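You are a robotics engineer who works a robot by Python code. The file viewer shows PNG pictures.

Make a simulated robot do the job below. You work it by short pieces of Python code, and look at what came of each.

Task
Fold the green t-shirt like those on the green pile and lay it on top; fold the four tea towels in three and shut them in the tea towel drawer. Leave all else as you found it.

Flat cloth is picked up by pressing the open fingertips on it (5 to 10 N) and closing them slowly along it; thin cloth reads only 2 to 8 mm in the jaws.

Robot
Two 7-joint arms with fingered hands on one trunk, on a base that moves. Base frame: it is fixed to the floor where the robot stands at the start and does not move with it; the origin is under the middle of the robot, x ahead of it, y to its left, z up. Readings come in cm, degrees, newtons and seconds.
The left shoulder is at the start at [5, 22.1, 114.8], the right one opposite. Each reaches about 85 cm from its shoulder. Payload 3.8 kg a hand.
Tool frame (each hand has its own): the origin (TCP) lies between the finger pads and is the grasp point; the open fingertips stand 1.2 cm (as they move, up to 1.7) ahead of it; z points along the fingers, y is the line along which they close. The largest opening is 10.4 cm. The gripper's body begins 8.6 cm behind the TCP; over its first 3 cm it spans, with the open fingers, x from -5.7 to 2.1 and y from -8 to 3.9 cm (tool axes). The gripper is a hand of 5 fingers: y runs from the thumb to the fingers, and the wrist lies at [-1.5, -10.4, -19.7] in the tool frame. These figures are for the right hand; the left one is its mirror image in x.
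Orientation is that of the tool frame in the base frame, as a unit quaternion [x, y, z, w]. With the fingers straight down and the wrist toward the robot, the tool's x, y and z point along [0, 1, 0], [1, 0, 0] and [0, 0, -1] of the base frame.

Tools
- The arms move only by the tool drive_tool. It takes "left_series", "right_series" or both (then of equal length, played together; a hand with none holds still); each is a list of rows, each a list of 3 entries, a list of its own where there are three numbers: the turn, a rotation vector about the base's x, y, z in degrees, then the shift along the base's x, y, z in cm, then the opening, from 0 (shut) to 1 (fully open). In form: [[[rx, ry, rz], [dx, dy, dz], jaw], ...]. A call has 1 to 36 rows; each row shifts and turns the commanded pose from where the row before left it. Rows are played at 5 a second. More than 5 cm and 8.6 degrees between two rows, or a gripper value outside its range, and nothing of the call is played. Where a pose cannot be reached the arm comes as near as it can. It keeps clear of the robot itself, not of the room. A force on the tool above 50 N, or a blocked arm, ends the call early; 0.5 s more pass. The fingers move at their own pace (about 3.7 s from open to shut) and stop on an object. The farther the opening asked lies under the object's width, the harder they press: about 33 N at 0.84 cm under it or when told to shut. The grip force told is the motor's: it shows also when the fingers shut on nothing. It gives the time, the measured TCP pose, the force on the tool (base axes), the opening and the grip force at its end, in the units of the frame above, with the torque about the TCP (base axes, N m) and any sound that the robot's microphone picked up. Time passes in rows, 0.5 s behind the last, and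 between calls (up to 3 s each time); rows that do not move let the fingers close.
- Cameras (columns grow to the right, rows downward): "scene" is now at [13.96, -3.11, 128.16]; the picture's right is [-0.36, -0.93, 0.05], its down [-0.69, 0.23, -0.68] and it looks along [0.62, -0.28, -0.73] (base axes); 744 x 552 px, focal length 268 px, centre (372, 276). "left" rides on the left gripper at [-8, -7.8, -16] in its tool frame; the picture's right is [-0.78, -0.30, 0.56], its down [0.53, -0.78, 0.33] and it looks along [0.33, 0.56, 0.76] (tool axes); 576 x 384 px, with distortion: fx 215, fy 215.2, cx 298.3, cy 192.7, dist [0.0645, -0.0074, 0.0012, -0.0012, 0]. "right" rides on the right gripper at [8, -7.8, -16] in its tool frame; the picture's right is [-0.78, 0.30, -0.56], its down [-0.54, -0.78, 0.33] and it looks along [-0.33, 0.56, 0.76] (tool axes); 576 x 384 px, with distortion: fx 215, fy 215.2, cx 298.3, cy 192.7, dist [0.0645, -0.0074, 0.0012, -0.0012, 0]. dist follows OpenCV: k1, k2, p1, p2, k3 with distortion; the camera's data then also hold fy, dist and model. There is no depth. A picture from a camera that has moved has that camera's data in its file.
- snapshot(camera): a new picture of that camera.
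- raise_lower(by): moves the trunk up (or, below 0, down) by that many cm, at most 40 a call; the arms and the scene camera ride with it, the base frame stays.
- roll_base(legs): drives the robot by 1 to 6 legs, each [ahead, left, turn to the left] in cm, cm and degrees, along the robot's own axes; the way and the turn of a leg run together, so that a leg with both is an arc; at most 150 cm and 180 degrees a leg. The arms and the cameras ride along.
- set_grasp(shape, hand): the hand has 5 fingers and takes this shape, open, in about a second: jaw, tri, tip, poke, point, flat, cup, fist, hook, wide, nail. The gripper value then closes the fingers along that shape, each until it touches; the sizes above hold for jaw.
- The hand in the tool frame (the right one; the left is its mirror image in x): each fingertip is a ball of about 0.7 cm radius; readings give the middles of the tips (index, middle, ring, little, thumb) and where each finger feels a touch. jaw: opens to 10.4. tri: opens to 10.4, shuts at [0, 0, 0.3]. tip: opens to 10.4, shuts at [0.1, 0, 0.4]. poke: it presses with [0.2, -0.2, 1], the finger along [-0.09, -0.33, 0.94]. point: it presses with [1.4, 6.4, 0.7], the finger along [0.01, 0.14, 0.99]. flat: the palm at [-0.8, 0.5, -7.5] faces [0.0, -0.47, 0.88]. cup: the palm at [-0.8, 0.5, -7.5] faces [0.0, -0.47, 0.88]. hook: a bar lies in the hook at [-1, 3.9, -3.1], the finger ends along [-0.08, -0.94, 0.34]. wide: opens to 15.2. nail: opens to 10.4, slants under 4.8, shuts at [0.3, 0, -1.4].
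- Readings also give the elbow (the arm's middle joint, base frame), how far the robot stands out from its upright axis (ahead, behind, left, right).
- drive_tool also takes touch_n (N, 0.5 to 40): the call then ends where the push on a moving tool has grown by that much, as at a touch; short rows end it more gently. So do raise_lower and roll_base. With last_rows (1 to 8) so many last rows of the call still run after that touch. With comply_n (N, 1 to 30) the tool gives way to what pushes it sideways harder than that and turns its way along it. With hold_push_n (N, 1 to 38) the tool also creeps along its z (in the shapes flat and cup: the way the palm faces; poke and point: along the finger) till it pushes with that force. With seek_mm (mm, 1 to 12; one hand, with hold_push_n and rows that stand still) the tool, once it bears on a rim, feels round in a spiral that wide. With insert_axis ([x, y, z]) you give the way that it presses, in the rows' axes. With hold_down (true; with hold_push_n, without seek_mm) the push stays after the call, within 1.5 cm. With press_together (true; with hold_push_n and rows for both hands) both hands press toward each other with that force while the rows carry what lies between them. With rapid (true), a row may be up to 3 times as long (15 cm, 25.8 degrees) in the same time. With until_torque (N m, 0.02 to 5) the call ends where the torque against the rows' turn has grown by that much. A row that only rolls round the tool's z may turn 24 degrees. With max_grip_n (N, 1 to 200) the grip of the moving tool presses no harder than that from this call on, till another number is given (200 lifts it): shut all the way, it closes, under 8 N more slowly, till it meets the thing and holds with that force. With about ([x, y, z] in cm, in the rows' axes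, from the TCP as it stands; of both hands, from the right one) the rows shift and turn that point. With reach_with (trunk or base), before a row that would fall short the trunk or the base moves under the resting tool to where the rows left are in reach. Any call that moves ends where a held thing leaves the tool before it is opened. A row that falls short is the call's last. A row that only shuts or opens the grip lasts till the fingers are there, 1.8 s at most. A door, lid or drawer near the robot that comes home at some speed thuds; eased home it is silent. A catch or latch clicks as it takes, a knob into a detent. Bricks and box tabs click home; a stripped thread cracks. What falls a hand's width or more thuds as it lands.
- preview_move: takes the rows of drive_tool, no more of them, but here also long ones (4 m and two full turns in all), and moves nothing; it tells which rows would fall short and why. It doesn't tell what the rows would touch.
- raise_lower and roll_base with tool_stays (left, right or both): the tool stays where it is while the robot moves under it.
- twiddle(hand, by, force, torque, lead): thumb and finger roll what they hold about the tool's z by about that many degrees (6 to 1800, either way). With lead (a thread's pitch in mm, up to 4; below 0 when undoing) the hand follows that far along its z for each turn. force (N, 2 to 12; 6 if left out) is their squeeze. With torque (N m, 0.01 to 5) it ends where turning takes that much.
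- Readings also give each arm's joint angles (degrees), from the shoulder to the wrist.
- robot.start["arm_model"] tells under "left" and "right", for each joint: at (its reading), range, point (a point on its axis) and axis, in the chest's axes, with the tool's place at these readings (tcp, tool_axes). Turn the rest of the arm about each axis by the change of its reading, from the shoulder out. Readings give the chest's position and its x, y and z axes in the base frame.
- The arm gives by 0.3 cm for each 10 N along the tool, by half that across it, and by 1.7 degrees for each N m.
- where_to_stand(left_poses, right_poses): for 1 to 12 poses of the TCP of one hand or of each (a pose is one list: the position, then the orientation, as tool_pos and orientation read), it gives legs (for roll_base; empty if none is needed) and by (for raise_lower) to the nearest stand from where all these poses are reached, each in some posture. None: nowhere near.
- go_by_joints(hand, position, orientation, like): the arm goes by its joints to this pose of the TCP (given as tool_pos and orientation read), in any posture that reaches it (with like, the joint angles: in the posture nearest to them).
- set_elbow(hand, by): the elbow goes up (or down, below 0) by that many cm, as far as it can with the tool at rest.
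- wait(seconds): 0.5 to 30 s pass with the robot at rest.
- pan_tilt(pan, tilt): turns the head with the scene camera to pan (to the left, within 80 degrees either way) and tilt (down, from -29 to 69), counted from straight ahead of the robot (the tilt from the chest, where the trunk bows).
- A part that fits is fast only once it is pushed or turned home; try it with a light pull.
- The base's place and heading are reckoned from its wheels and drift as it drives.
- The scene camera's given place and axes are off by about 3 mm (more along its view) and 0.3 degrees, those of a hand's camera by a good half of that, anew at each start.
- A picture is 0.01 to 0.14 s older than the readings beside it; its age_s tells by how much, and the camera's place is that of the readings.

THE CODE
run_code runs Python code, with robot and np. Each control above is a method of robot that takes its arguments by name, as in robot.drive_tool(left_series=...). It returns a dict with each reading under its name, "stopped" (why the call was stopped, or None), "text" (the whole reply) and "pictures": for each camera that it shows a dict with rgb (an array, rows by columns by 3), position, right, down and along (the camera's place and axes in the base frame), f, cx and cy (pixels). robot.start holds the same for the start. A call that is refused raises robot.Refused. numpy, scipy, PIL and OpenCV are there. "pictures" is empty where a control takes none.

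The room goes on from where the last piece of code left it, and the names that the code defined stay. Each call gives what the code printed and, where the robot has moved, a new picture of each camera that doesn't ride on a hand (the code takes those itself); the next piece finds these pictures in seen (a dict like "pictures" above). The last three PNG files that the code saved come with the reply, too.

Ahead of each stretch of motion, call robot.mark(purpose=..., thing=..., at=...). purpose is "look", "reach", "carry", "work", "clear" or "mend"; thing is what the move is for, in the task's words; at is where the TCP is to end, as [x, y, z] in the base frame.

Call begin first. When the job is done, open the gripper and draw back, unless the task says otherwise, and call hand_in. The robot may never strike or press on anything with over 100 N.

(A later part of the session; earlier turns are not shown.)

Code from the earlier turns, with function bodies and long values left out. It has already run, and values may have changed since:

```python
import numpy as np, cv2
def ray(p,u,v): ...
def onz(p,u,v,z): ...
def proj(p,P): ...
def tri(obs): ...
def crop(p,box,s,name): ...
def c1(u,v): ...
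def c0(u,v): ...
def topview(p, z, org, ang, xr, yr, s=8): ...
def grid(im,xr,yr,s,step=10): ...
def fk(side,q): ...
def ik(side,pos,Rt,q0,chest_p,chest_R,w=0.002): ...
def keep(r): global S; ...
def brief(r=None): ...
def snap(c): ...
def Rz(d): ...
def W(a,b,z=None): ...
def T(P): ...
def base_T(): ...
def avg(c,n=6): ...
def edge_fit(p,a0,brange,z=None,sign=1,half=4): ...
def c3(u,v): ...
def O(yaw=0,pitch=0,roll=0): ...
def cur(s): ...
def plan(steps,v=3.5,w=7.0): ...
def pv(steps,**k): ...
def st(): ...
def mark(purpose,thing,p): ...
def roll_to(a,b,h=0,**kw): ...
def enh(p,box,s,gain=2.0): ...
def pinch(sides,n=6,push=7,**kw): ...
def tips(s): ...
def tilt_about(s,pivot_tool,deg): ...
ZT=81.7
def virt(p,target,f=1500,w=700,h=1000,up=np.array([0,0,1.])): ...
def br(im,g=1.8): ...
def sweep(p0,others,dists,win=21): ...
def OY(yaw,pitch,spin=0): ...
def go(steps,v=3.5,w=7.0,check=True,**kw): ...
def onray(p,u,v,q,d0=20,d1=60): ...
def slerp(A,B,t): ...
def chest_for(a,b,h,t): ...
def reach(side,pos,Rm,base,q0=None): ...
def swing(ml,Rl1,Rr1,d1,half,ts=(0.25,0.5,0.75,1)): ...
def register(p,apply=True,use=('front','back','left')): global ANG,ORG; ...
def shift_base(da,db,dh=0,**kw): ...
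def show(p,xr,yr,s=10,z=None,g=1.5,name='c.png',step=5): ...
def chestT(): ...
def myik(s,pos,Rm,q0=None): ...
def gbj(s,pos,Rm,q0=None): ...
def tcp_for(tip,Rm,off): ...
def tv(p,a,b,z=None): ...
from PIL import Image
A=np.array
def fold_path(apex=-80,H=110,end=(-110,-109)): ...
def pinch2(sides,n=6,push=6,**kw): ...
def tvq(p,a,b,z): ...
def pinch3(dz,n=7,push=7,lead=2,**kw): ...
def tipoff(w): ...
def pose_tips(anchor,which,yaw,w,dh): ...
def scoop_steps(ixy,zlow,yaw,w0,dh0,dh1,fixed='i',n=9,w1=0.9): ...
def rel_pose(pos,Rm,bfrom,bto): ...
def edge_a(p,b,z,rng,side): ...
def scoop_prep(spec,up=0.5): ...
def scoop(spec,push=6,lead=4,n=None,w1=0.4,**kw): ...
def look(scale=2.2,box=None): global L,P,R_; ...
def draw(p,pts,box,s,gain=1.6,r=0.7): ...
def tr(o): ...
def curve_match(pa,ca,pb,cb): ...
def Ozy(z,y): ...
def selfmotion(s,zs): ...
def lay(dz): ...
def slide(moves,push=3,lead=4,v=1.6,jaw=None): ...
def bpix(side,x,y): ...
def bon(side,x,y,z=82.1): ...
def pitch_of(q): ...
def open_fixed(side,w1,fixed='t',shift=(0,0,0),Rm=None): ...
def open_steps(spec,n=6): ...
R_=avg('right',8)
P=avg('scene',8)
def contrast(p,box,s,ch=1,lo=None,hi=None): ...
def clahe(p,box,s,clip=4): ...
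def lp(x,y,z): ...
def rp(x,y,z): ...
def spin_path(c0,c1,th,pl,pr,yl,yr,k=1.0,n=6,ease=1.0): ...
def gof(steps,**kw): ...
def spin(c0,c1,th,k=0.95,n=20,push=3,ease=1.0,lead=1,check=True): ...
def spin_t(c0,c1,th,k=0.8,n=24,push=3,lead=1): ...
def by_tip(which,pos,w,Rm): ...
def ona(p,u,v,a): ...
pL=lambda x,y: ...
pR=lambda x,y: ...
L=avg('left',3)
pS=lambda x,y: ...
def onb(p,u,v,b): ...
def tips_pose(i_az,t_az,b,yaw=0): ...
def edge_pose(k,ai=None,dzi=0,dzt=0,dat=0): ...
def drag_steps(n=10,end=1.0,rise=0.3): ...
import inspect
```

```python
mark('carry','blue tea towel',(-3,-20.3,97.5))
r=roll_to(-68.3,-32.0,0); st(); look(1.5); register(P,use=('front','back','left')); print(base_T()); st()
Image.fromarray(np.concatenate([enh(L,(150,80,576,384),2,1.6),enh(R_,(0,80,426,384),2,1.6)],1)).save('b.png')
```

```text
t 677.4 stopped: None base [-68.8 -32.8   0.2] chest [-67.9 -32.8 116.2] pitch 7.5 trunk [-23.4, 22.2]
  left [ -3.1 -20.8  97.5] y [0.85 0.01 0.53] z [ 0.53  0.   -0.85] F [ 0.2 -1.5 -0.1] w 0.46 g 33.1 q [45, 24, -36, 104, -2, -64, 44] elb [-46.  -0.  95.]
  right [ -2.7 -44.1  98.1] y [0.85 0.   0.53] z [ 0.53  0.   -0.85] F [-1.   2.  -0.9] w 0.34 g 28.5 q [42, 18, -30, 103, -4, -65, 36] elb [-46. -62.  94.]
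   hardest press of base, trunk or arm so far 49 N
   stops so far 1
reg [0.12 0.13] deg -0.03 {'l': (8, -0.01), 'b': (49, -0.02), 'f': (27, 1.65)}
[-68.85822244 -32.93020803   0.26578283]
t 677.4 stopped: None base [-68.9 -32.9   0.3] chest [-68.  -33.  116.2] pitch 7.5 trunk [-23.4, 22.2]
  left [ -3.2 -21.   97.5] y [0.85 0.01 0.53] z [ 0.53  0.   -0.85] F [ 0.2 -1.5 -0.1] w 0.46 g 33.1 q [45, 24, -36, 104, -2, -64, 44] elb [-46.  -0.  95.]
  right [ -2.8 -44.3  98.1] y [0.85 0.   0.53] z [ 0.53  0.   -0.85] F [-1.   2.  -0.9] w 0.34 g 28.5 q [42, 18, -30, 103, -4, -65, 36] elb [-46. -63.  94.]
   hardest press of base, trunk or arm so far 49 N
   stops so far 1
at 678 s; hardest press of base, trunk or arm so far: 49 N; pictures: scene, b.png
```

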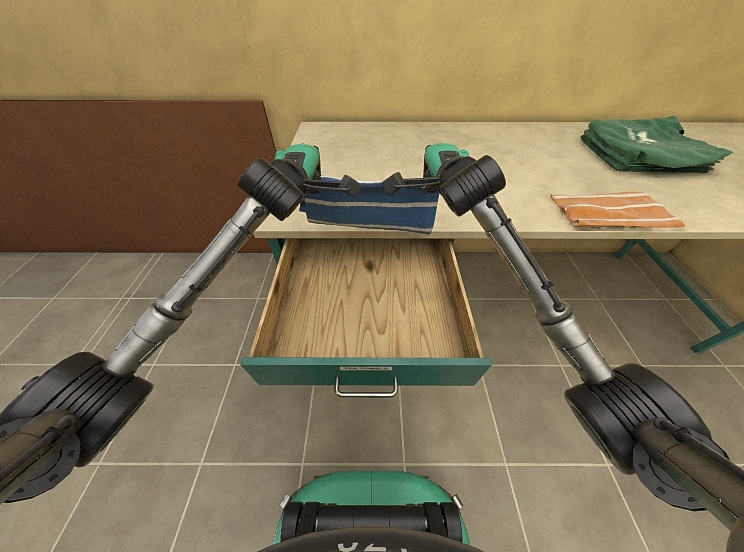

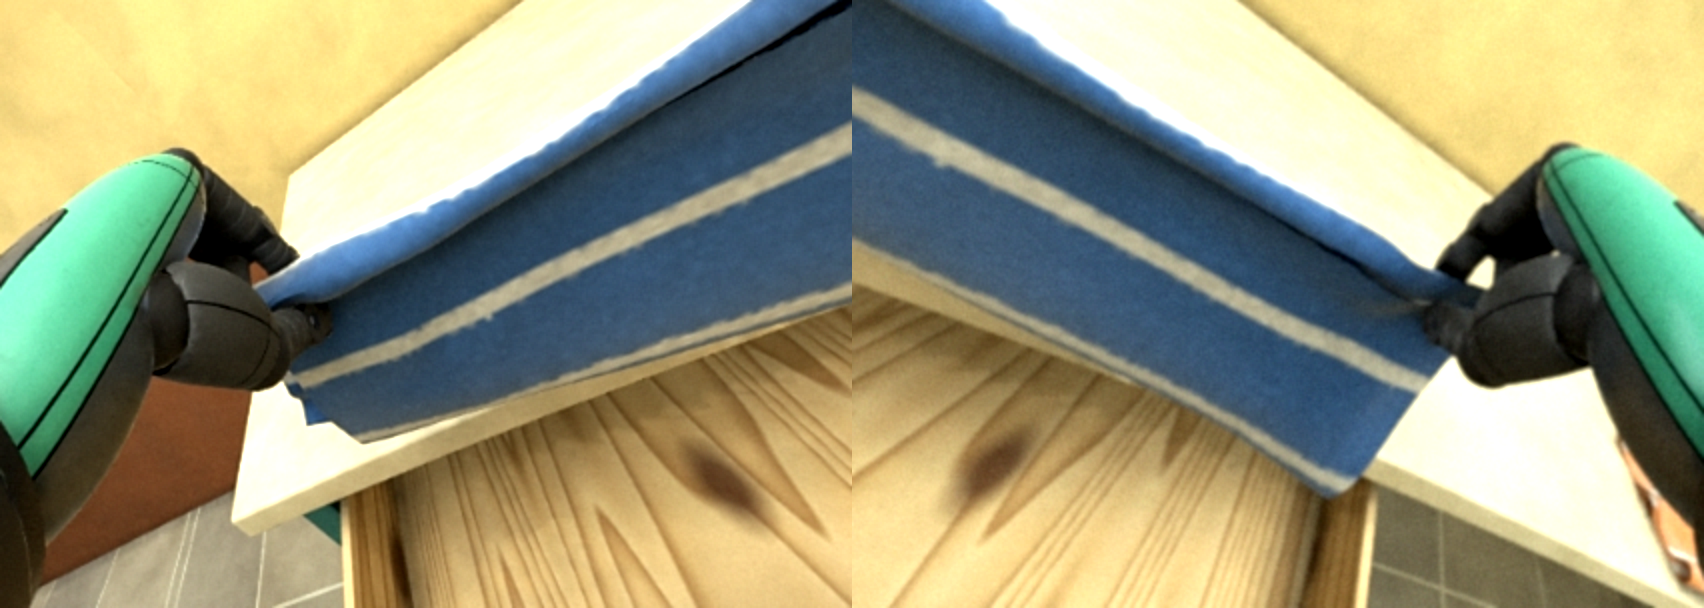

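```python
print('table corner',T(onz(L,266.5,341,ZT)).round(1),'edge r',T(onz(R_,258,308.5,ZT)).round(1),T(onz(R_,424,377,ZT)).round(1))
print('walls L',T(onz(L,150+358/2,80+600/2,76.4)).round(1),'R',T(onz(R_,(1348-852)/2,80+600/2,76.4)).round(1))
print('panel',[T(onz(P,u,v,78.2)).round(1) for u,v in ((243,358),(487,358),(241,364),(492,364))])
path=[dict(l=(A([-3.0,-20.2,84]),OY(0,30),0),r=(A([-3.0,-43.4,87]),OY(0,30),0)),
      dict(l=(A([-3.0,-20.2,79.2]),OY(0,30),0),r=(A([-2.7,-43.3,82.4]),OY(0,30),0))]
pv(path)
```

```text
table corner [ 0.7 -0.9 81.7] edge r [  1.7 -50.8  81.7] [  3.5 -91.4  81.7]
walls L [-3.8 -8.6 76.4] R [ -3.7 -53.8  76.4]
panel [array([-33.2,  -7.3,  78.2]), array([-32.9, -55.2,  78.2]), array([-34.4,  -7.3,  78.2]), array([-34.1, -55.8,  78.2])]
6 rows: every row is in reach
left fingertips at the last pose, as now bent (base frame): [[61.0, -30.7, 79.3], [57.1, -29.4, 84.0], [56.8, -27.7, 84.6], [56.6, -26.5, 85.0], [59.7, -30.6, 78.7]]
right fingertips at the last pose, as now bent (base frame): [[59.1, -53.4, 82.5], [55.1, -54.1, 87.3], [54.5, -55.7, 87.8], [54.1, -56.8, 88.3], [57.9, -53.9, 82.1]]
at 681 s; hardest press of base, trunk or arm so far: 49 N; pictures: scene
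```

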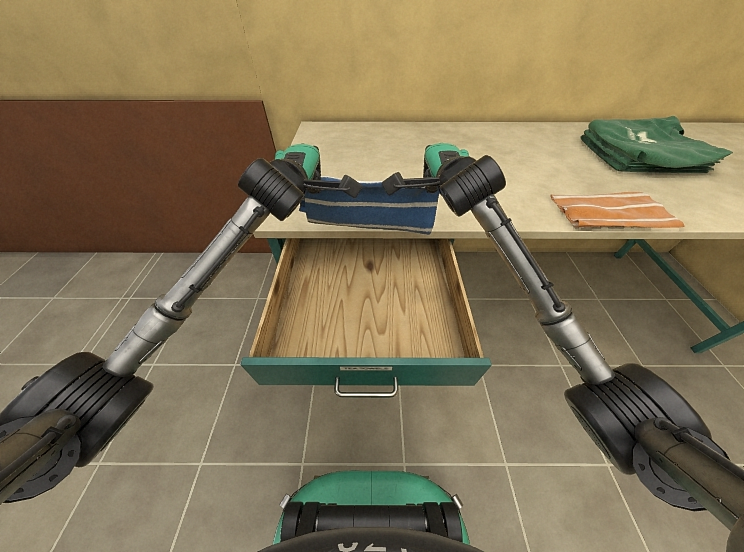

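```python
mark('carry','blue tea towel',(-2.6,-20.2,79.2))
path=[dict(l=(A([-5.3,-20.6,92]),OY(0,30),0),r=(A([-5.0,-43.8,93.5]),OY(0,30),0)),
      dict(l=(A([-4.8,-20.3,85]),OY(0,30),0),r=(A([-4.4,-43.5,87.6]),OY(0,30),0)),
      dict(l=(A([-2.8,-20.2,79.2]),OY(0,30),0),r=(A([-2.0,-43.3,82.3]),OY(0,30),0))]
r=go(path,v=2.2); st(); look(1.5)
def hands2(g=1.6): Image.fromarray(np.concatenate([enh(L,(150,80,576,384),2,g),enh(R_,(0,80,426,384),2,g)],1)).save('b.png')
def h2(side,x,y): return (L,150+x/2,80+y/2) if side=='l' else (R_,(x-852)/2,80+y/2)
hands2()
```

```text
t 683.6 stopped: None base [-68.9 -32.9   0.3] chest [-68.  -32.9 116.2] pitch 7.5 trunk [-23.4, 22.2]
  left [ -2.9 -20.2  79.2] y [0.87 0.   0.5 ] z [ 0.5  -0.   -0.87] F [-0.  -0.7 -0.3] w 0.46 g 32.7 q [33, 21, -39, 85, -17, -42, 55] elb [-50.  -2.  92.]
  right [ -2.  -43.2  82.3] y [0.87 0.01 0.5 ] z [ 0.5   0.   -0.87] F [-0.9  1.6 -0.5] w 0.32 g 28.2 q [33, 15, -33, 87, -16, -46, 46] elb [-49. -61.  91.]
   left joints allow a turn about the tool's z of [50.0, -140.0]
   right joints allow a turn about the tool's z of [130.0, -60.0]
   hardest press of base, trunk or arm so far 49 N
   stops so far 1
at 684 s; hardest press of base, trunk or arm so far: 49 N; pictures: scene, b.png
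```

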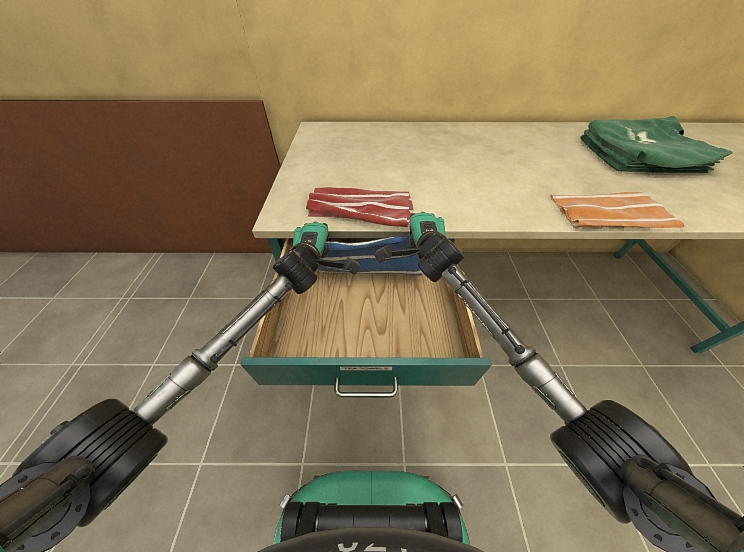

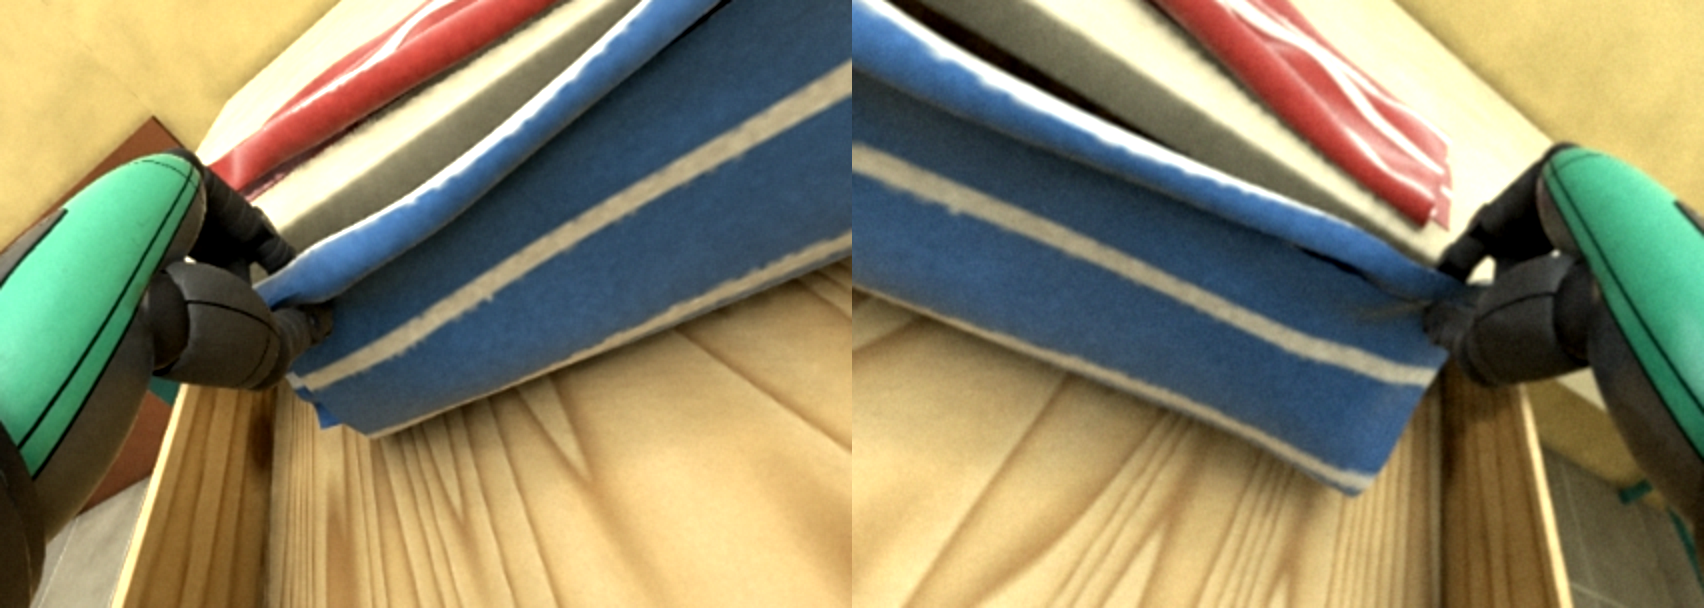

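```python
for z in (68.2,69): print(T(onz(*h2('l',370,438),z)).round(1),T(onz(*h2('r',1355,496),z)).round(1))
mark('carry','blue tea towel',(-12.6,-20.2,70.8))
path=[dict(l=(A([-4.2,-20.2,77.2]),OY(0,29),0),r=(A([-3.6,-43.3,80.0]),OY(0,29),0)),
      dict(l=(A([-8.8,-20.2,73.4]),OY(0,26),0),r=(A([-9.8,-43.3,75.2]),OY(0,26),0)),
      dict(l=(A([-12.2,-20.2,70.9]),OY(0,23),0),r=(A([-14.4,-43.2,71.6]),OY(0,23),0))]
r=go(path,v=1.5); st(); look(1.5); hands2()
```

```text
[ -1.7 -16.1  68.2] [ -2.4 -48.   68.2]
[ -2.3 -16.6  69. ] [ -2.9 -47.6  69. ]
t 686.9 stopped: None base [-68.9 -32.9   0.3] chest [-68.  -32.9 116.2] pitch 7.5 trunk [-23.4, 22.2]
  left [-12.3 -20.1  70.9] y [0.92 0.   0.4 ] z [ 0.4   0.   -0.92] F [ 0.2 -1.6 -0.4] w 0.46 g 32.6 q [19, 24, -39, 93, -23, -44, 60] elb [-57.  -0.  89.]
  right [-14.4 -43.2  71.6] y [ 0.92 -0.    0.39] z [ 0.39 -0.   -0.92] F [-0.6  2.2 -0.5] w 0.32 g 27.8 q [12, 19, -34, 98, -26, -46, 54] elb [-59. -63.  88.]
   left joints allow a turn about the tool's z of [60.0, -90.0]
   right joints allow a turn about the tool's z of [60.0, -70.0]
   hardest press of base, trunk or arm so far 49 N
   stops so far 1
at 687 s; hardest press of base, trunk or arm so far: 49 N; pictures: scene, b.png
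```

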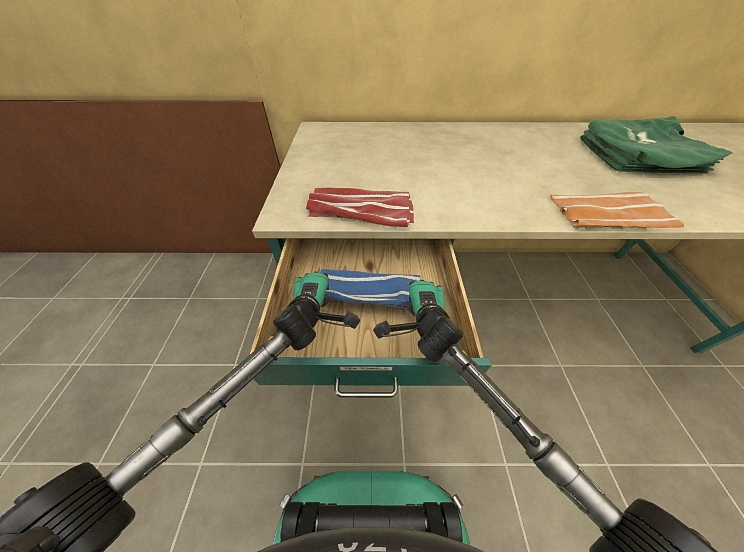

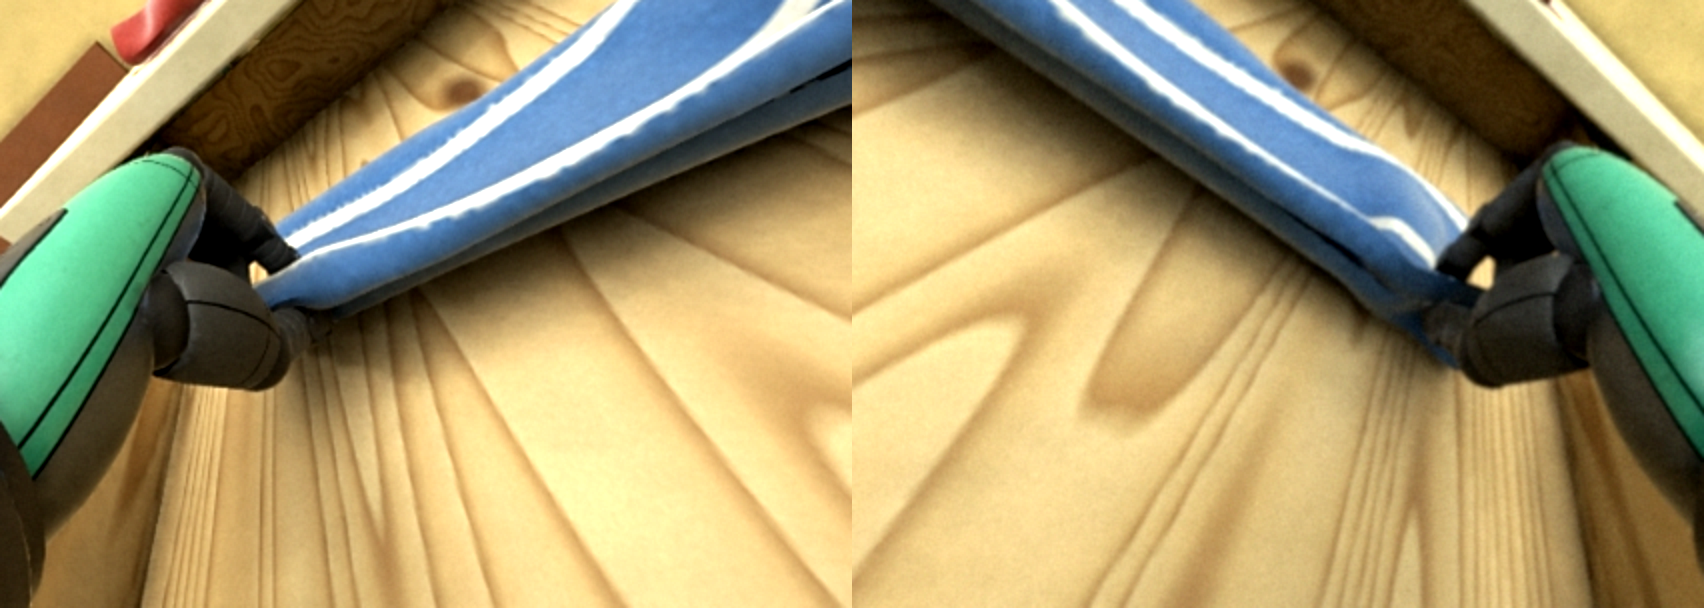

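```python
mark('clear','blue tea towel',(-16,-20.2,78))
s1=open_steps({'left':(6.0,'i',(-0.3,0,1.2),OY(0,19)),'right':(5.2,'i',(-0.3,0,1.1),OY(0,19))},6)
print(s1[-1]['l'][0].round(1),s1[-1]['r'][0].round(1))
s1.append(dict(l=(s1[-1]['l'][0]+[-1,0,6],OY(0,19),s1[-1]['l'][2]),r=(s1[-1]['r'][0]+[-0.7,0,6],OY(0,19),s1[-1]['r'][2]),v=2.0))
r=go(s1); st(); look(1.5); hands2(); show(P,(-36,20),(-60,0),14,z=68.8,g=1.1)
```

```text
[-15.4 -20.2  71.4] [-17.3 -43.   72. ]
t 689.7 stopped: None base [-68.9 -32.9   0.3] chest [-68.  -32.9 116.2] pitch 7.5 trunk [-23.4, 22.2]
  left [-16.4 -20.2  77.4] y [ 0.95 -0.    0.32] z [ 0.32 -0.   -0.95] F [ 0.3 -0.1 -0.3] w 5.94 g 0.0 q [18, 31, -38, 112, -10, -59, 52] elb [-57.   3.  91.]
  right [-18.  -43.1  78. ] y [ 0.94 -0.    0.33] z [ 0.33 -0.   -0.94] F [-0.8  0.6 -0.7] w 5.11 g 0.0 q [11, 23, -34, 115, -17, -61, 46] elb [-60. -65.  88.]
   left joints allow a turn about the tool's z of [240.0, -90.0]
   right joints allow a turn about the tool's z of [70.0, -250.0]
   hardest press of base, trunk or arm so far 49 N
   stops so far 1
at 690 s; hardest press of base, trunk or arm so far: 49 N; pictures: scene, b.png, c.png
```

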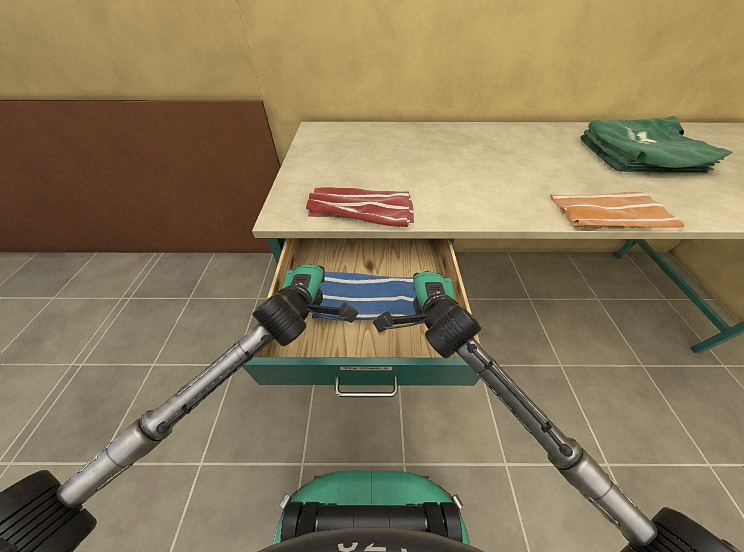

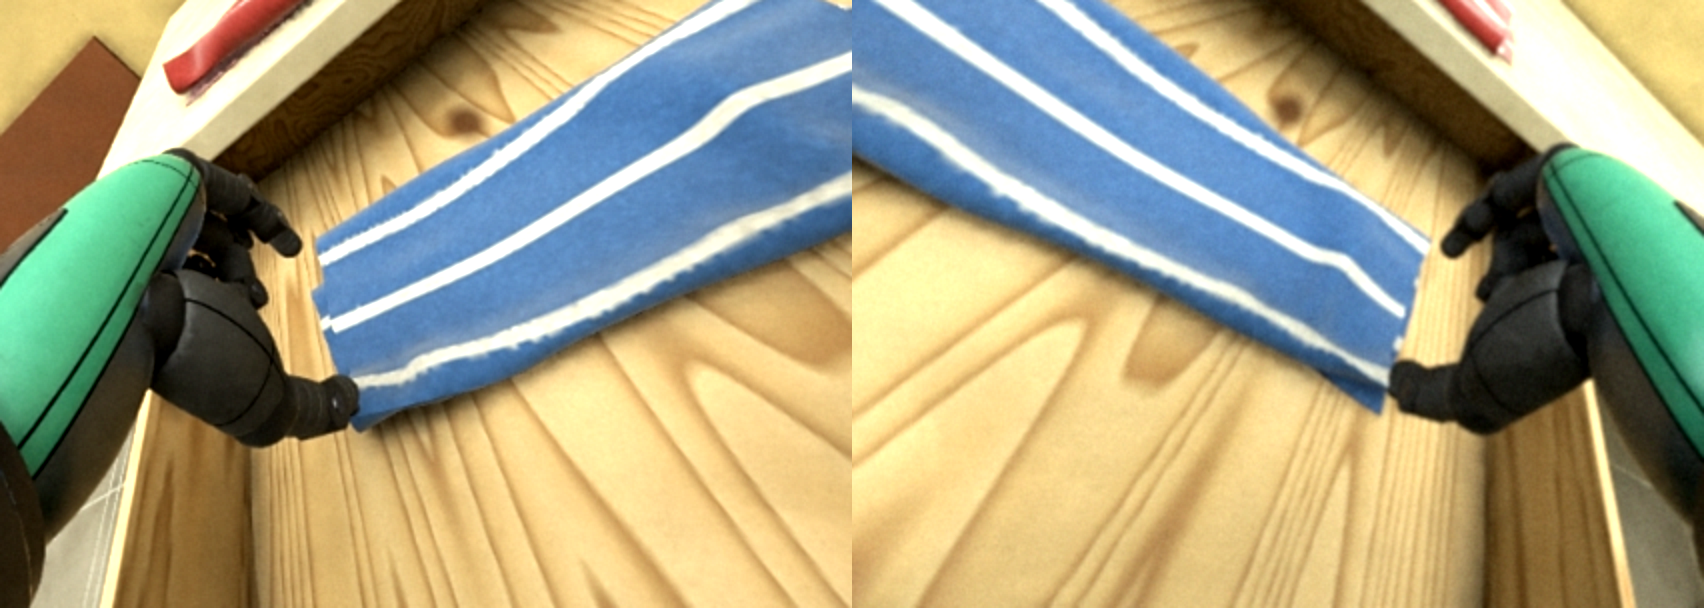

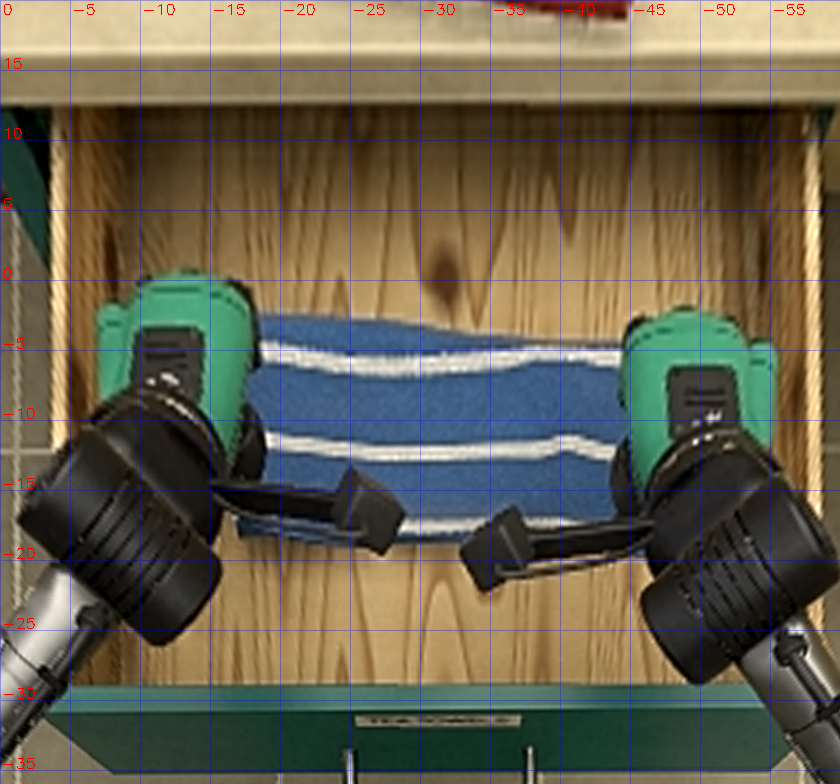

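```python
show(P,(-4,26),(-52,-6),24,z=82.6,g=1.2)
print(robot.start['arm_model']['left'].keys() if hasattr(robot.start['arm_model']['left'],'keys') else '')
am=robot.start['arm_model']['left']
print([j['range'] for j in am['joints']] if 'joints' in am else am)
for ba in (-68.9,-72,-75):
  for t in (1,5):
    print(ba,t)
    for p,pt in (((-31,82),5),((-25,76),-12),((-19,71.5),-22),((-16,72),-20)):
        print('   ',p,pt,reach('left',A([p[0],-19.5,p[1]]),OY(0,pt),(ba,-32.9,0,t),S['left_joint angles']))
```

```text
dict_keys(['at', 'range', 'point', 'axis', 'slides', 'tcp', 'tool_axes'])
{'at': [14.5, 4.37, -52.93, 123.38, -21.7, -100.58, 45.94], 'range': [[-66.0, 170.0], [-23.0, 147.0], [-147.0, 147.0], [2.0, 144.0], [-164.0, 164.0], [-115.0, 115.0], [-172.0, 172.0]], 'point': [[3.98, 15.22, 0.02], [3.98, 22.12, 0.02], [6.17, 22.79, -8.44], [13.05, 21.99, -27.89], [18.44, 13.47, -23.75], [26.53, -2.28, -10.18], [30.39, -2.24, -14.1]], 'axis': [[0.0, -1.0, 0.0001], [0.9681, 0.0, 0.2505], [-0.2498, -0.076, 0.9653], [-0.761, -0.601, -0.2443], [-0.3625, 0.7061, -0.6082], [-0.5082, -0.6968, -0.5062], [-0.7015, -0.0061, 0.7127]], 'slides': [False, False, False, False, False, False, False], 'tcp': [39.48, -3.65, -28.37], 'tool_axes': [[-0.0057, 1.0, 0.003], [0.9913, 0.0053, 0.1313], [0.1313, 0.0037, -0.9913]]}
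-68.9 1
    (-31, 82) 5 ([6, 42, -35, 140, 0, -83, 52], np.float64(0.0), [-63.0, 7.0, 93.0], [-43.0, -18.0, 101.0])
    (-25, 76) -12 ([21, 31, -35, 115, 18, -87, 41], np.float64(0.0), [-56.0, 3.0, 91.0], [-31.0, -18.0, 97.0])
    (-19, 71.5) -22 ([33, 20, -34, 88, 22, -85, 31], np.float64(0.0), [-50.0, -2.0, 92.0], [-21.0, -18.0, 94.0])
    (-16, 72) -20 ([36, 18, -34, 82, 22, -83, 29], np.float64(0.0), [-48.0, -3.0, 92.0], [-19.0, -18.0, 94.0])
-68.9 5
    (-31, 82) 5 ([3, 42, -37, 133, -3, -76, 54], np.float64(0.0), [-64.0, 7.0, 97.0], [-43.0, -18.0, 101.0])
    (-25, 76) -12 ([19, 30, -37, 107, 16, -79, 41], np.float64(0.0), [-57.0, 2.0, 95.0], [-31.0, -18.0, 97.0])
    (-19, 71.5) -22 ([31, 18, -35, 79, 21, -78, 29], np.float64(0.0), [-51.0, -3.0, 96.0], [-21.0, -18.0, 94.0])
    (-16, 72) -20 ([35, 16, -35, 73, 20, -75, 27], np.float64(0.0), [-49.0, -5.0, 96.0], [-19.0, -18.0, 94.0])
-72 1
    (-31, 82) 5 ([11, 39, -34, 135, 3, -82, 50], np.float64(0.0), [-64.0, 6.0, 92.0], [-43.0, -18.0, 101.0])
    (-25, 76) -12 ([25, 28, -35, 108, 19, -86, 39], np.float64(0.0), [-57.0, 2.0, 91.0], [-31.0, -18.0, 97.0])
    (-19, 71.5) -22 ([37, 17, -33, 79, 22, -83, 28], np.float64(0.0), [-51.0, -4.0, 92.0], [-21.0, -18.0, 94.0])
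    (-16, 72) -20 ([41, 14, -33, 73, 21, -80, 26], np.float64(0.0), [-49.0, -5.0, 93.0], [-19.0, -18.0, 94.0])
-72 5
    (-31, 82) 5 ([8, 39, -37, 128, 0, -75, 52], np.float64(0.0), [-65.0, 6.0, 96.0], [-43.0, -18.0, 101.0])
    (-25, 76) -12 ([23, 27, -37, 101, 17, -78, 38], np.float64(0.0), [-58.0, 1.0, 95.0], [-31.0, -18.0, 97.0])
    (-19, 71.5) -22 ([36, 14, -34, 69, 21, -76, 26], np.float64(0.0), [-52.0, -5.0, 97.0], [-21.0, -18.0, 94.0])
    (-16, 72) -20 ([40, 11, -34, 62, 20, -73, 24], np.float64(0.0), [-50.0, -7.0, 98.0], [-19.0, -18.0, 94.0])
-75 1
    (-31, 82) 5 ([15, 37, -34, 130, 5, -81, 47], np.float64(0.0), [-65.0, 5.0, 92.0], [-43.0, -18.0, 101.0])
    (-25, 76) -12 ([30, 26, -34, 101, 19, -84, 36], np.float64(0.0), [-58.0, 0.0, 92.0], [-31.0, -18.0, 97.0])
    (-19, 71.5) -22 ([42, 13, -33, 70, 22, -81, 25], np.float64(0.0), [-52.0, -6.0, 94.0], [-21.0, -18.0, 94.0])
    (-16, 72) -20 ([47, 11, -32, 62, 21, -77, 23], np.float64(0.0), [-50.0, -7.0, 95.0], [-19.0, -18.0, 94.0])
-75 5
    (-31, 82) 5 ([12, 37, -37, 123, 3, -74, 49], np.float64(0.0), [-66.0, 5.0, 96.0], [-43.0, -18.0, 101.0])
    (-25, 76) -12 ([27, 24, -36, 94, 18, -77, 36], np.float64(0.0), [-59.0, -0.0, 96.0], [-31.0, -18.0, 97.0])
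    (-19, 71.5) -22 ([42, 10, -33, 58, 20, -73, 22], np.float64(0.0), [-52.0, -7.0, 98.0], [-21.0, -18.0, 94.0])
    (-16, 72) -20 ([47, 7, -32, 49, 19, -69, 20], np.float64(0.0), [-50.0, -9.0, 100.0], [-19.0, -18.0, 94.0])
at 690 s; hardest press of base, trunk or arm so far: 49 N; pictures: c.png
```

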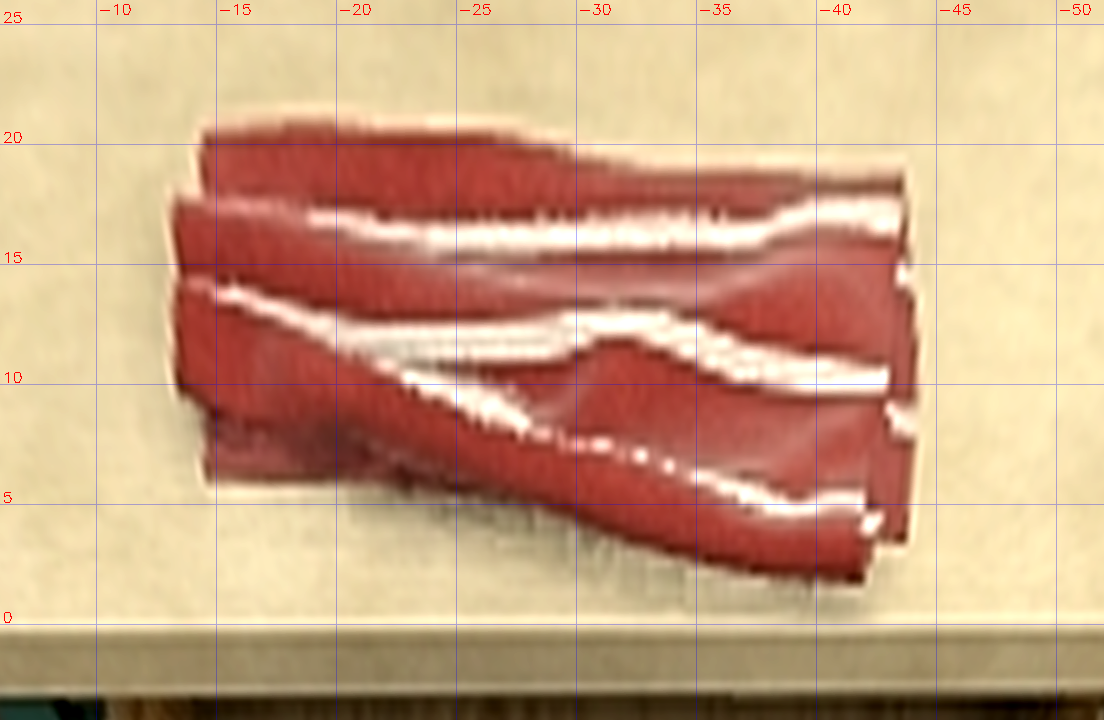

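```python
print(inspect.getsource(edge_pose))
E={'l':dict(ae=1.3,zt=81.15,ai=10.3,b=-17.6),'r':dict(ae=1.8,zt=81.95,ai=7.6,b=-40.0)}
pl=edge_pose('l',dzi=5,dzt=4,dat=-1.5); pr=edge_pose('r',dzi=4.5,dzt=3.5,dat=-1.5)
print(pl[0].round(1),pl[2]*10.4,pr[0].round(1),pr[2]*10.4, pl[1][:,2].round(2), pr[1][:,2].round(2))
mark('reach','red tea towel',pl[0])
r=go([dict(l=(A([-10,-19,85.5]),OY(0,22),0.68),r=(A([-11,-42,86]),OY(0,23),0.58)),
      dict(l=(pl[0]+[-4,0,1.5],pl[1],pl[2]),r=(pr[0]+[-4,0,1.5],pr[1],pr[2])),dict(l=pl,r=pr)],v=3.0); st(); look(1.5); hands2(1.4)
```

```text
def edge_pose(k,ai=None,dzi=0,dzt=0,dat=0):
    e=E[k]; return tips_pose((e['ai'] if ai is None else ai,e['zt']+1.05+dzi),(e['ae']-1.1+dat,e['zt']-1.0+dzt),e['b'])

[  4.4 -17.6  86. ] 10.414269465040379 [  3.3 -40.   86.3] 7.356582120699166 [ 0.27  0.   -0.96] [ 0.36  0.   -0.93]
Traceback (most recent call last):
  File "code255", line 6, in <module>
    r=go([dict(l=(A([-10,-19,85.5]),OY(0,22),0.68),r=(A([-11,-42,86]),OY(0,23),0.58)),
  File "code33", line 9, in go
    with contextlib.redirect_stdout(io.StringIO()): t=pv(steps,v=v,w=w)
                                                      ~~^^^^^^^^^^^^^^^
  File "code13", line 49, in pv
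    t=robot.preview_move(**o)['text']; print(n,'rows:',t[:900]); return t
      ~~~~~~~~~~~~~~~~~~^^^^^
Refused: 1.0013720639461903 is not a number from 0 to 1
at 690 s; hardest press of base, trunk or arm so far: 49 N; pictures: none, as the robot has not moved
```

```python
pl=edge_pose('l',dzi=5,dzt=4.3,dat=-0.6); pr=edge_pose('r',dzi=4.5,dzt=3.5,dat=-0.8)
print(pl[0].round(1),pl[2]*10.4,pr[0].round(1),pr[2]*10.4)
mark('reach','red tea towel',pl[0])
r=go([dict(l=(A([-10,-19,85.5]),OY(0,20),0.68),r=(A([-11,-42,86]),OY(0,21),0.56)),
      dict(l=(pl[0]+[-5,0,1.5],pl[1],pl[2]*0.95),r=(pr[0]+[-5,0,1.5],pr[1],pr[2])),dict(l=pl,r=pr)],v=3.0); st(); look(1.5); hands2(1.4)
```

```text
[  4.9 -17.6  86.2] 9.467737324900517 [  3.6 -40.   86.3] 6.702058922755859
t 692.8 stopped: None base [-68.9 -32.9   0.3] chest [-68.  -32.9 116.2] pitch 7.5 trunk [-23.4, 22.2]
  left [  5.  -17.6  86.1] y [ 0.97 -0.    0.26] z [ 0.26  0.   -0.97] F [-0.1 -0.  -0.2] w 9.42 g 0.0 q [57, 15, -36, 64, 13, -53, 29] elb [-41.  -5.  99.]
  right [  3.7 -40.1  86.2] y [ 0.93 -0.    0.38] z [ 0.38 -0.   -0.93] F [-1.1  1.1 -0.2] w 6.71 g 0.1 q [52, 10, -40, 70, -3, -53, 42] elb [-42. -58.  97.]
   left joints allow a turn about the tool's z of [60.0, -60.0]
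   right joints allow a turn about the tool's z of [70.0, -80.0]
   hardest press of base, trunk or arm so far 49 N
   stops so far 1
at 693 s; hardest press of base, trunk or arm so far: 49 N; pictures: scene, b.png
```

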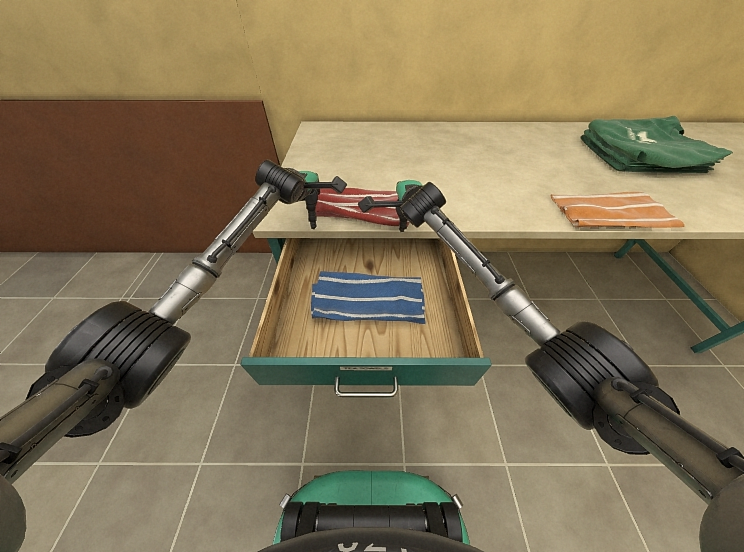

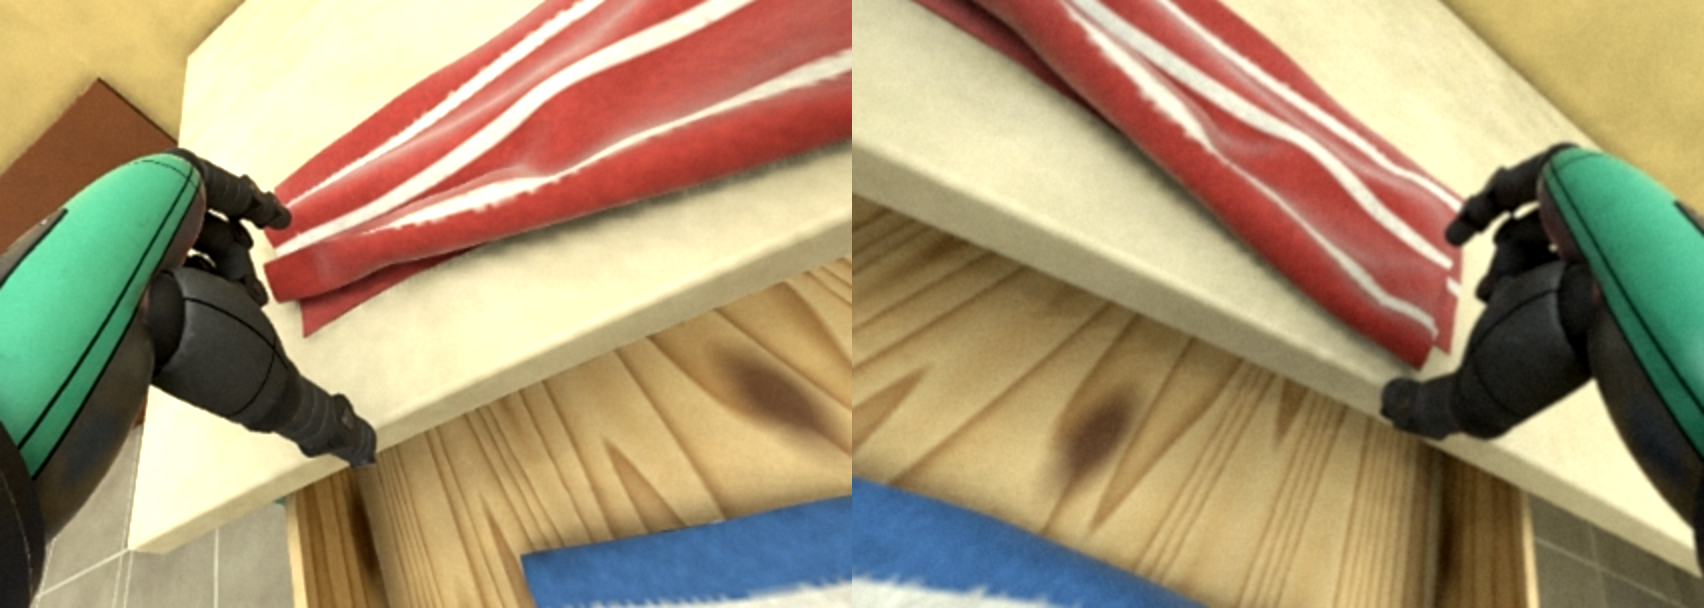

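```python
def h2z(side,x,y,z): return T(onz(*h2(side,x,y),z)).round(1)
print('L table edge top',[h2z('l',*p,81.5) for p in ((131,548),(400,415),(600,320),(840,222))])
print('L table edge bot',[h2z('l',*p,79.0) for p in ((158,553),(410,430),(600,348),(840,258))])
print('R table edge top',[h2z('r',*p,81.5) for p in ((860,148),(1100,255),(1350,375),(1690,568))])
print('R table edge bot',[h2z('r',*p,79.0) for p in ((860,197),(1100,296),(1350,403),(1690,595))])
print('L bottom corner',h2z('l',305,337,81.9),'edge',h2z('l',420,272,81.9),h2z('l',490,243,81.9))
print('L lip corner',[h2z('l',277,302,z) for z in (82.5,83.5)],[h2z('l',264,265,z) for z in (84,85,86)])
print('L stripe end',[h2z('l',278,252,z) for z in (82.5,83.5,84.5)])
print('R bottom corner',h2z('r',1451,352,81.9),'F1 corner',[h2z('r',1424,369,z) for z in (82.3,83)])
print('R F1 mid',[h2z('r',1250,255,z) for z in (82.3,83)])
Image.fromarray(np.concatenate([enh(L,(250,150,370,270),6.5,1.4),enh(R_,(220,170,340,290),6.5,1.4)],1)).save('a.png')
```

```text
L table edge top [array([ 0.9, -1. , 81.5]), array([  1.1, -18.3,  81.5]), array([  1.3, -26.8,  81.5]), array([  1.3, -33.6,  81.5])]
L table edge bot [array([ 1.1, -0.2, 79. ]), array([  1.4, -17.6,  79. ]), array([  1.5, -26.4,  79. ]), array([  1.3, -33.8,  79. ])]
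R table edge top [array([  1.8, -21.8,  81.5]), array([  1.9, -28.2,  81.5]), array([  1.8, -38.8,  81.5]), array([  0.7, -63.2,  81.5])]
R table edge bot [array([  2. , -21.7,  79. ]), array([  2. , -28.8,  79. ]), array([  2.2, -40.2,  79. ]), array([  0.7, -66.8,  79. ])]
L bottom corner [  6.8 -14.6  81.9] edge [  6.7 -21.8  81.9] [  6.2 -25.3  81.9]
L lip corner [array([  9.6, -13.4,  82.5]), array([  8.6, -14.1,  83.5])] [array([ 11.4, -13.9,  84. ]), array([ 10.2, -14.6,  85. ]), array([  9. , -15.4,  86. ])]
L stripe end [array([ 13.4, -14. ,  82.5]), array([ 12.2, -14.7,  83.5]), array([ 11.1, -15.4,  84.5])]
R bottom corner [  5.6 -44.1  81.9] F1 corner [array([  3.3, -42.2,  82.3]), array([  2.8, -41.7,  83. ])]
R F1 mid [array([  4.4, -32.4,  82.3]), array([  3.8, -32.4,  83. ])]
at 693 s; hardest press of base, trunk or arm so far: 49 N; pictures: a.png
```

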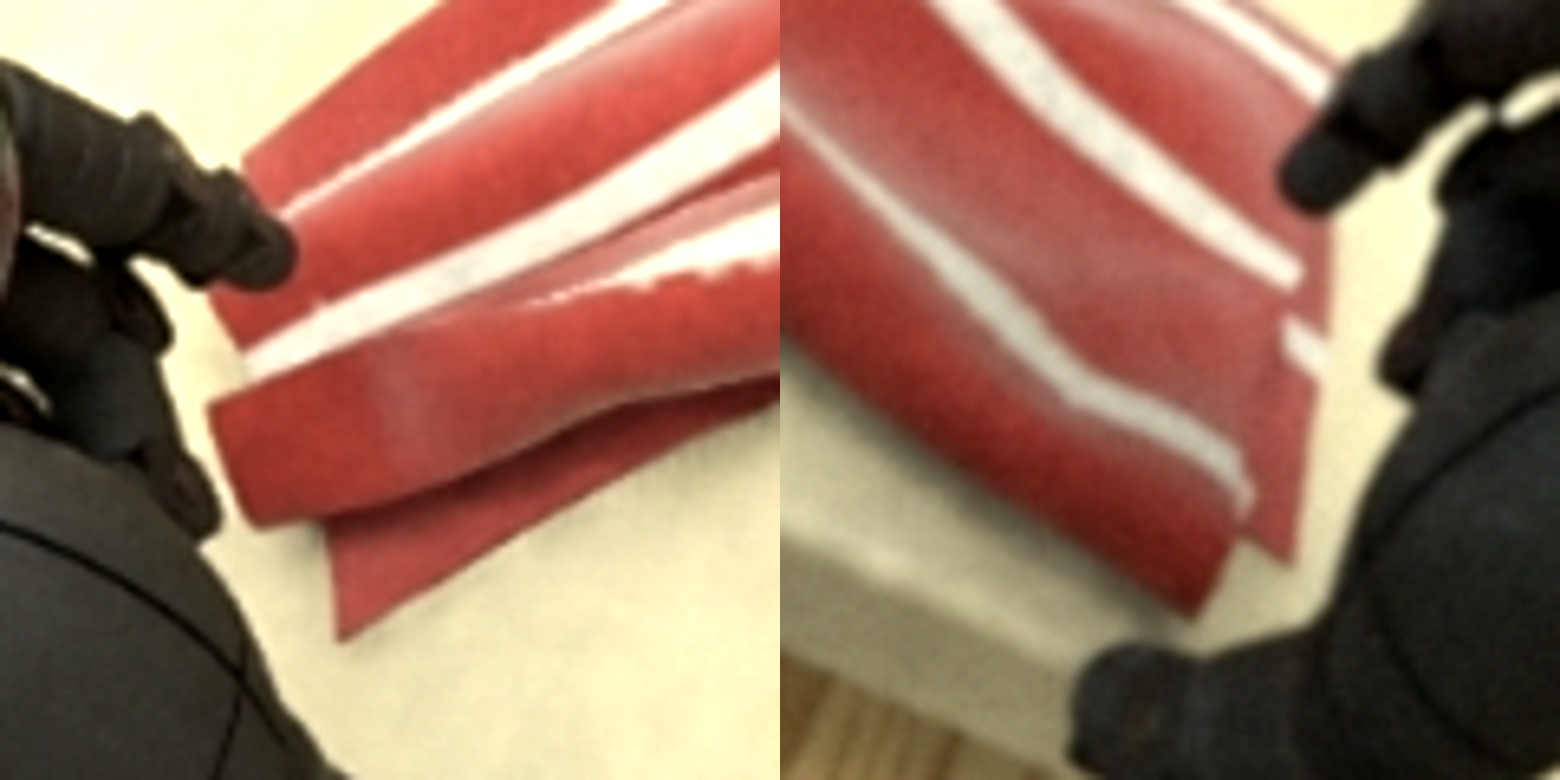

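```python
def tip_path(keys,n=2):
    "keys: list of dict side->((ia,iz),(ta,tz),b)"
    out=[]
    prev={s:(lambda t:np.r_[t[0][[0,2]],t[4][[0,2]],cur({'l':'left','r':'right'}[s])[0][1]])(tips({'l':'left','r':'right'}[s])) for s in 'lr' if s in keys[0]}
    for k in keys:
        m=k.get('n',n)
        for i in range(1,m+1):
            d={}
            for s in prev:
                x=prev[s]+(np.r_[k[s][0],k[s][1],k[s][2]]-prev[s])*i/m
                p,Rm,j=tips_pose(x[:2],x[2:4],x[4]); d[s]=(p,Rm,min(j,1.0))
            out.append(dict(**d,n=1))
        prev={s:np.r_[k[s][0],k[s][1],k[s][2]] for s in prev}
    return out
E={'l':dict(ae=1.3,zt=81.15,ai=9.5,b=-17.6),'r':dict(ae=1.9,zt=81.95,ai=8.3,b=-39.6)}
keys=[dict(l=((12.6,86.4),(1.0,84.4),-17.6),r=((8.3,86.5),(0.3,83.8),-39.6),n=2),
      dict(l=((12.6,83.4),(0.9,82.9),-17.6),r=((8.3,85.2),(0.5,82.6),-39.6),n=3),
      dict(l=((11.0,83.0),(0.0,81.9),-17.6),r=((8.3,84.5),(0.7,81.8),-39.6),n=2),
      dict(l=((9.2,82.9),(0.1,80.7),-17.6),r=((8.3,83.8),(0.8,81.2),-39.6),n=2)]
mark('reach','red tea towel',(4.7,-17.6,82))
r=go(tip_path(keys),touch_n=6); st(); print(tips('left')[[0,4]].round(1),tips('right')[[0,4]].round(1)); look(1.5); hands2(1.4)
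```

```text
t 696.7 stopped: None base [-68.9 -32.9   0.3] chest [-68.  -32.9 116.1] pitch 7.5 trunk [-23.4, 22.2]
  left [  4.6 -17.7  82.2] y [0.97 0.   0.25] z [ 0.25 -0.   -0.97] F [-0.1 -0.2 -0.2] w 7.94 g 0.0 q [55, 15, -38, 61, 12, -49, 32] elb [-42.  -5.  98.]
  right [  4.4 -39.6  82.8] y [ 0.94 -0.    0.35] z [ 0.35  0.   -0.94] F [-0.8  0.9  0.1] w 6.37 g 0.0 q [53, 7, -40, 62, -3, -48, 43] elb [-41. -57.  97.]
   left joints allow a turn about the tool's z of [60.0, -60.0]
   right joints allow a turn about the tool's z of [60.0, -70.0]
   hardest press of base, trunk or arm so far 49 N
   stops so far 1
[[  9.3 -17.6  83. ]
 [  0.  -17.6  80.6]] [[  8.1 -39.6  83.9]
 [  0.8 -39.5  81.1]]
at 697 s; hardest press of base, trunk or arm so far: 49 N; pictures: scene, b.png
```

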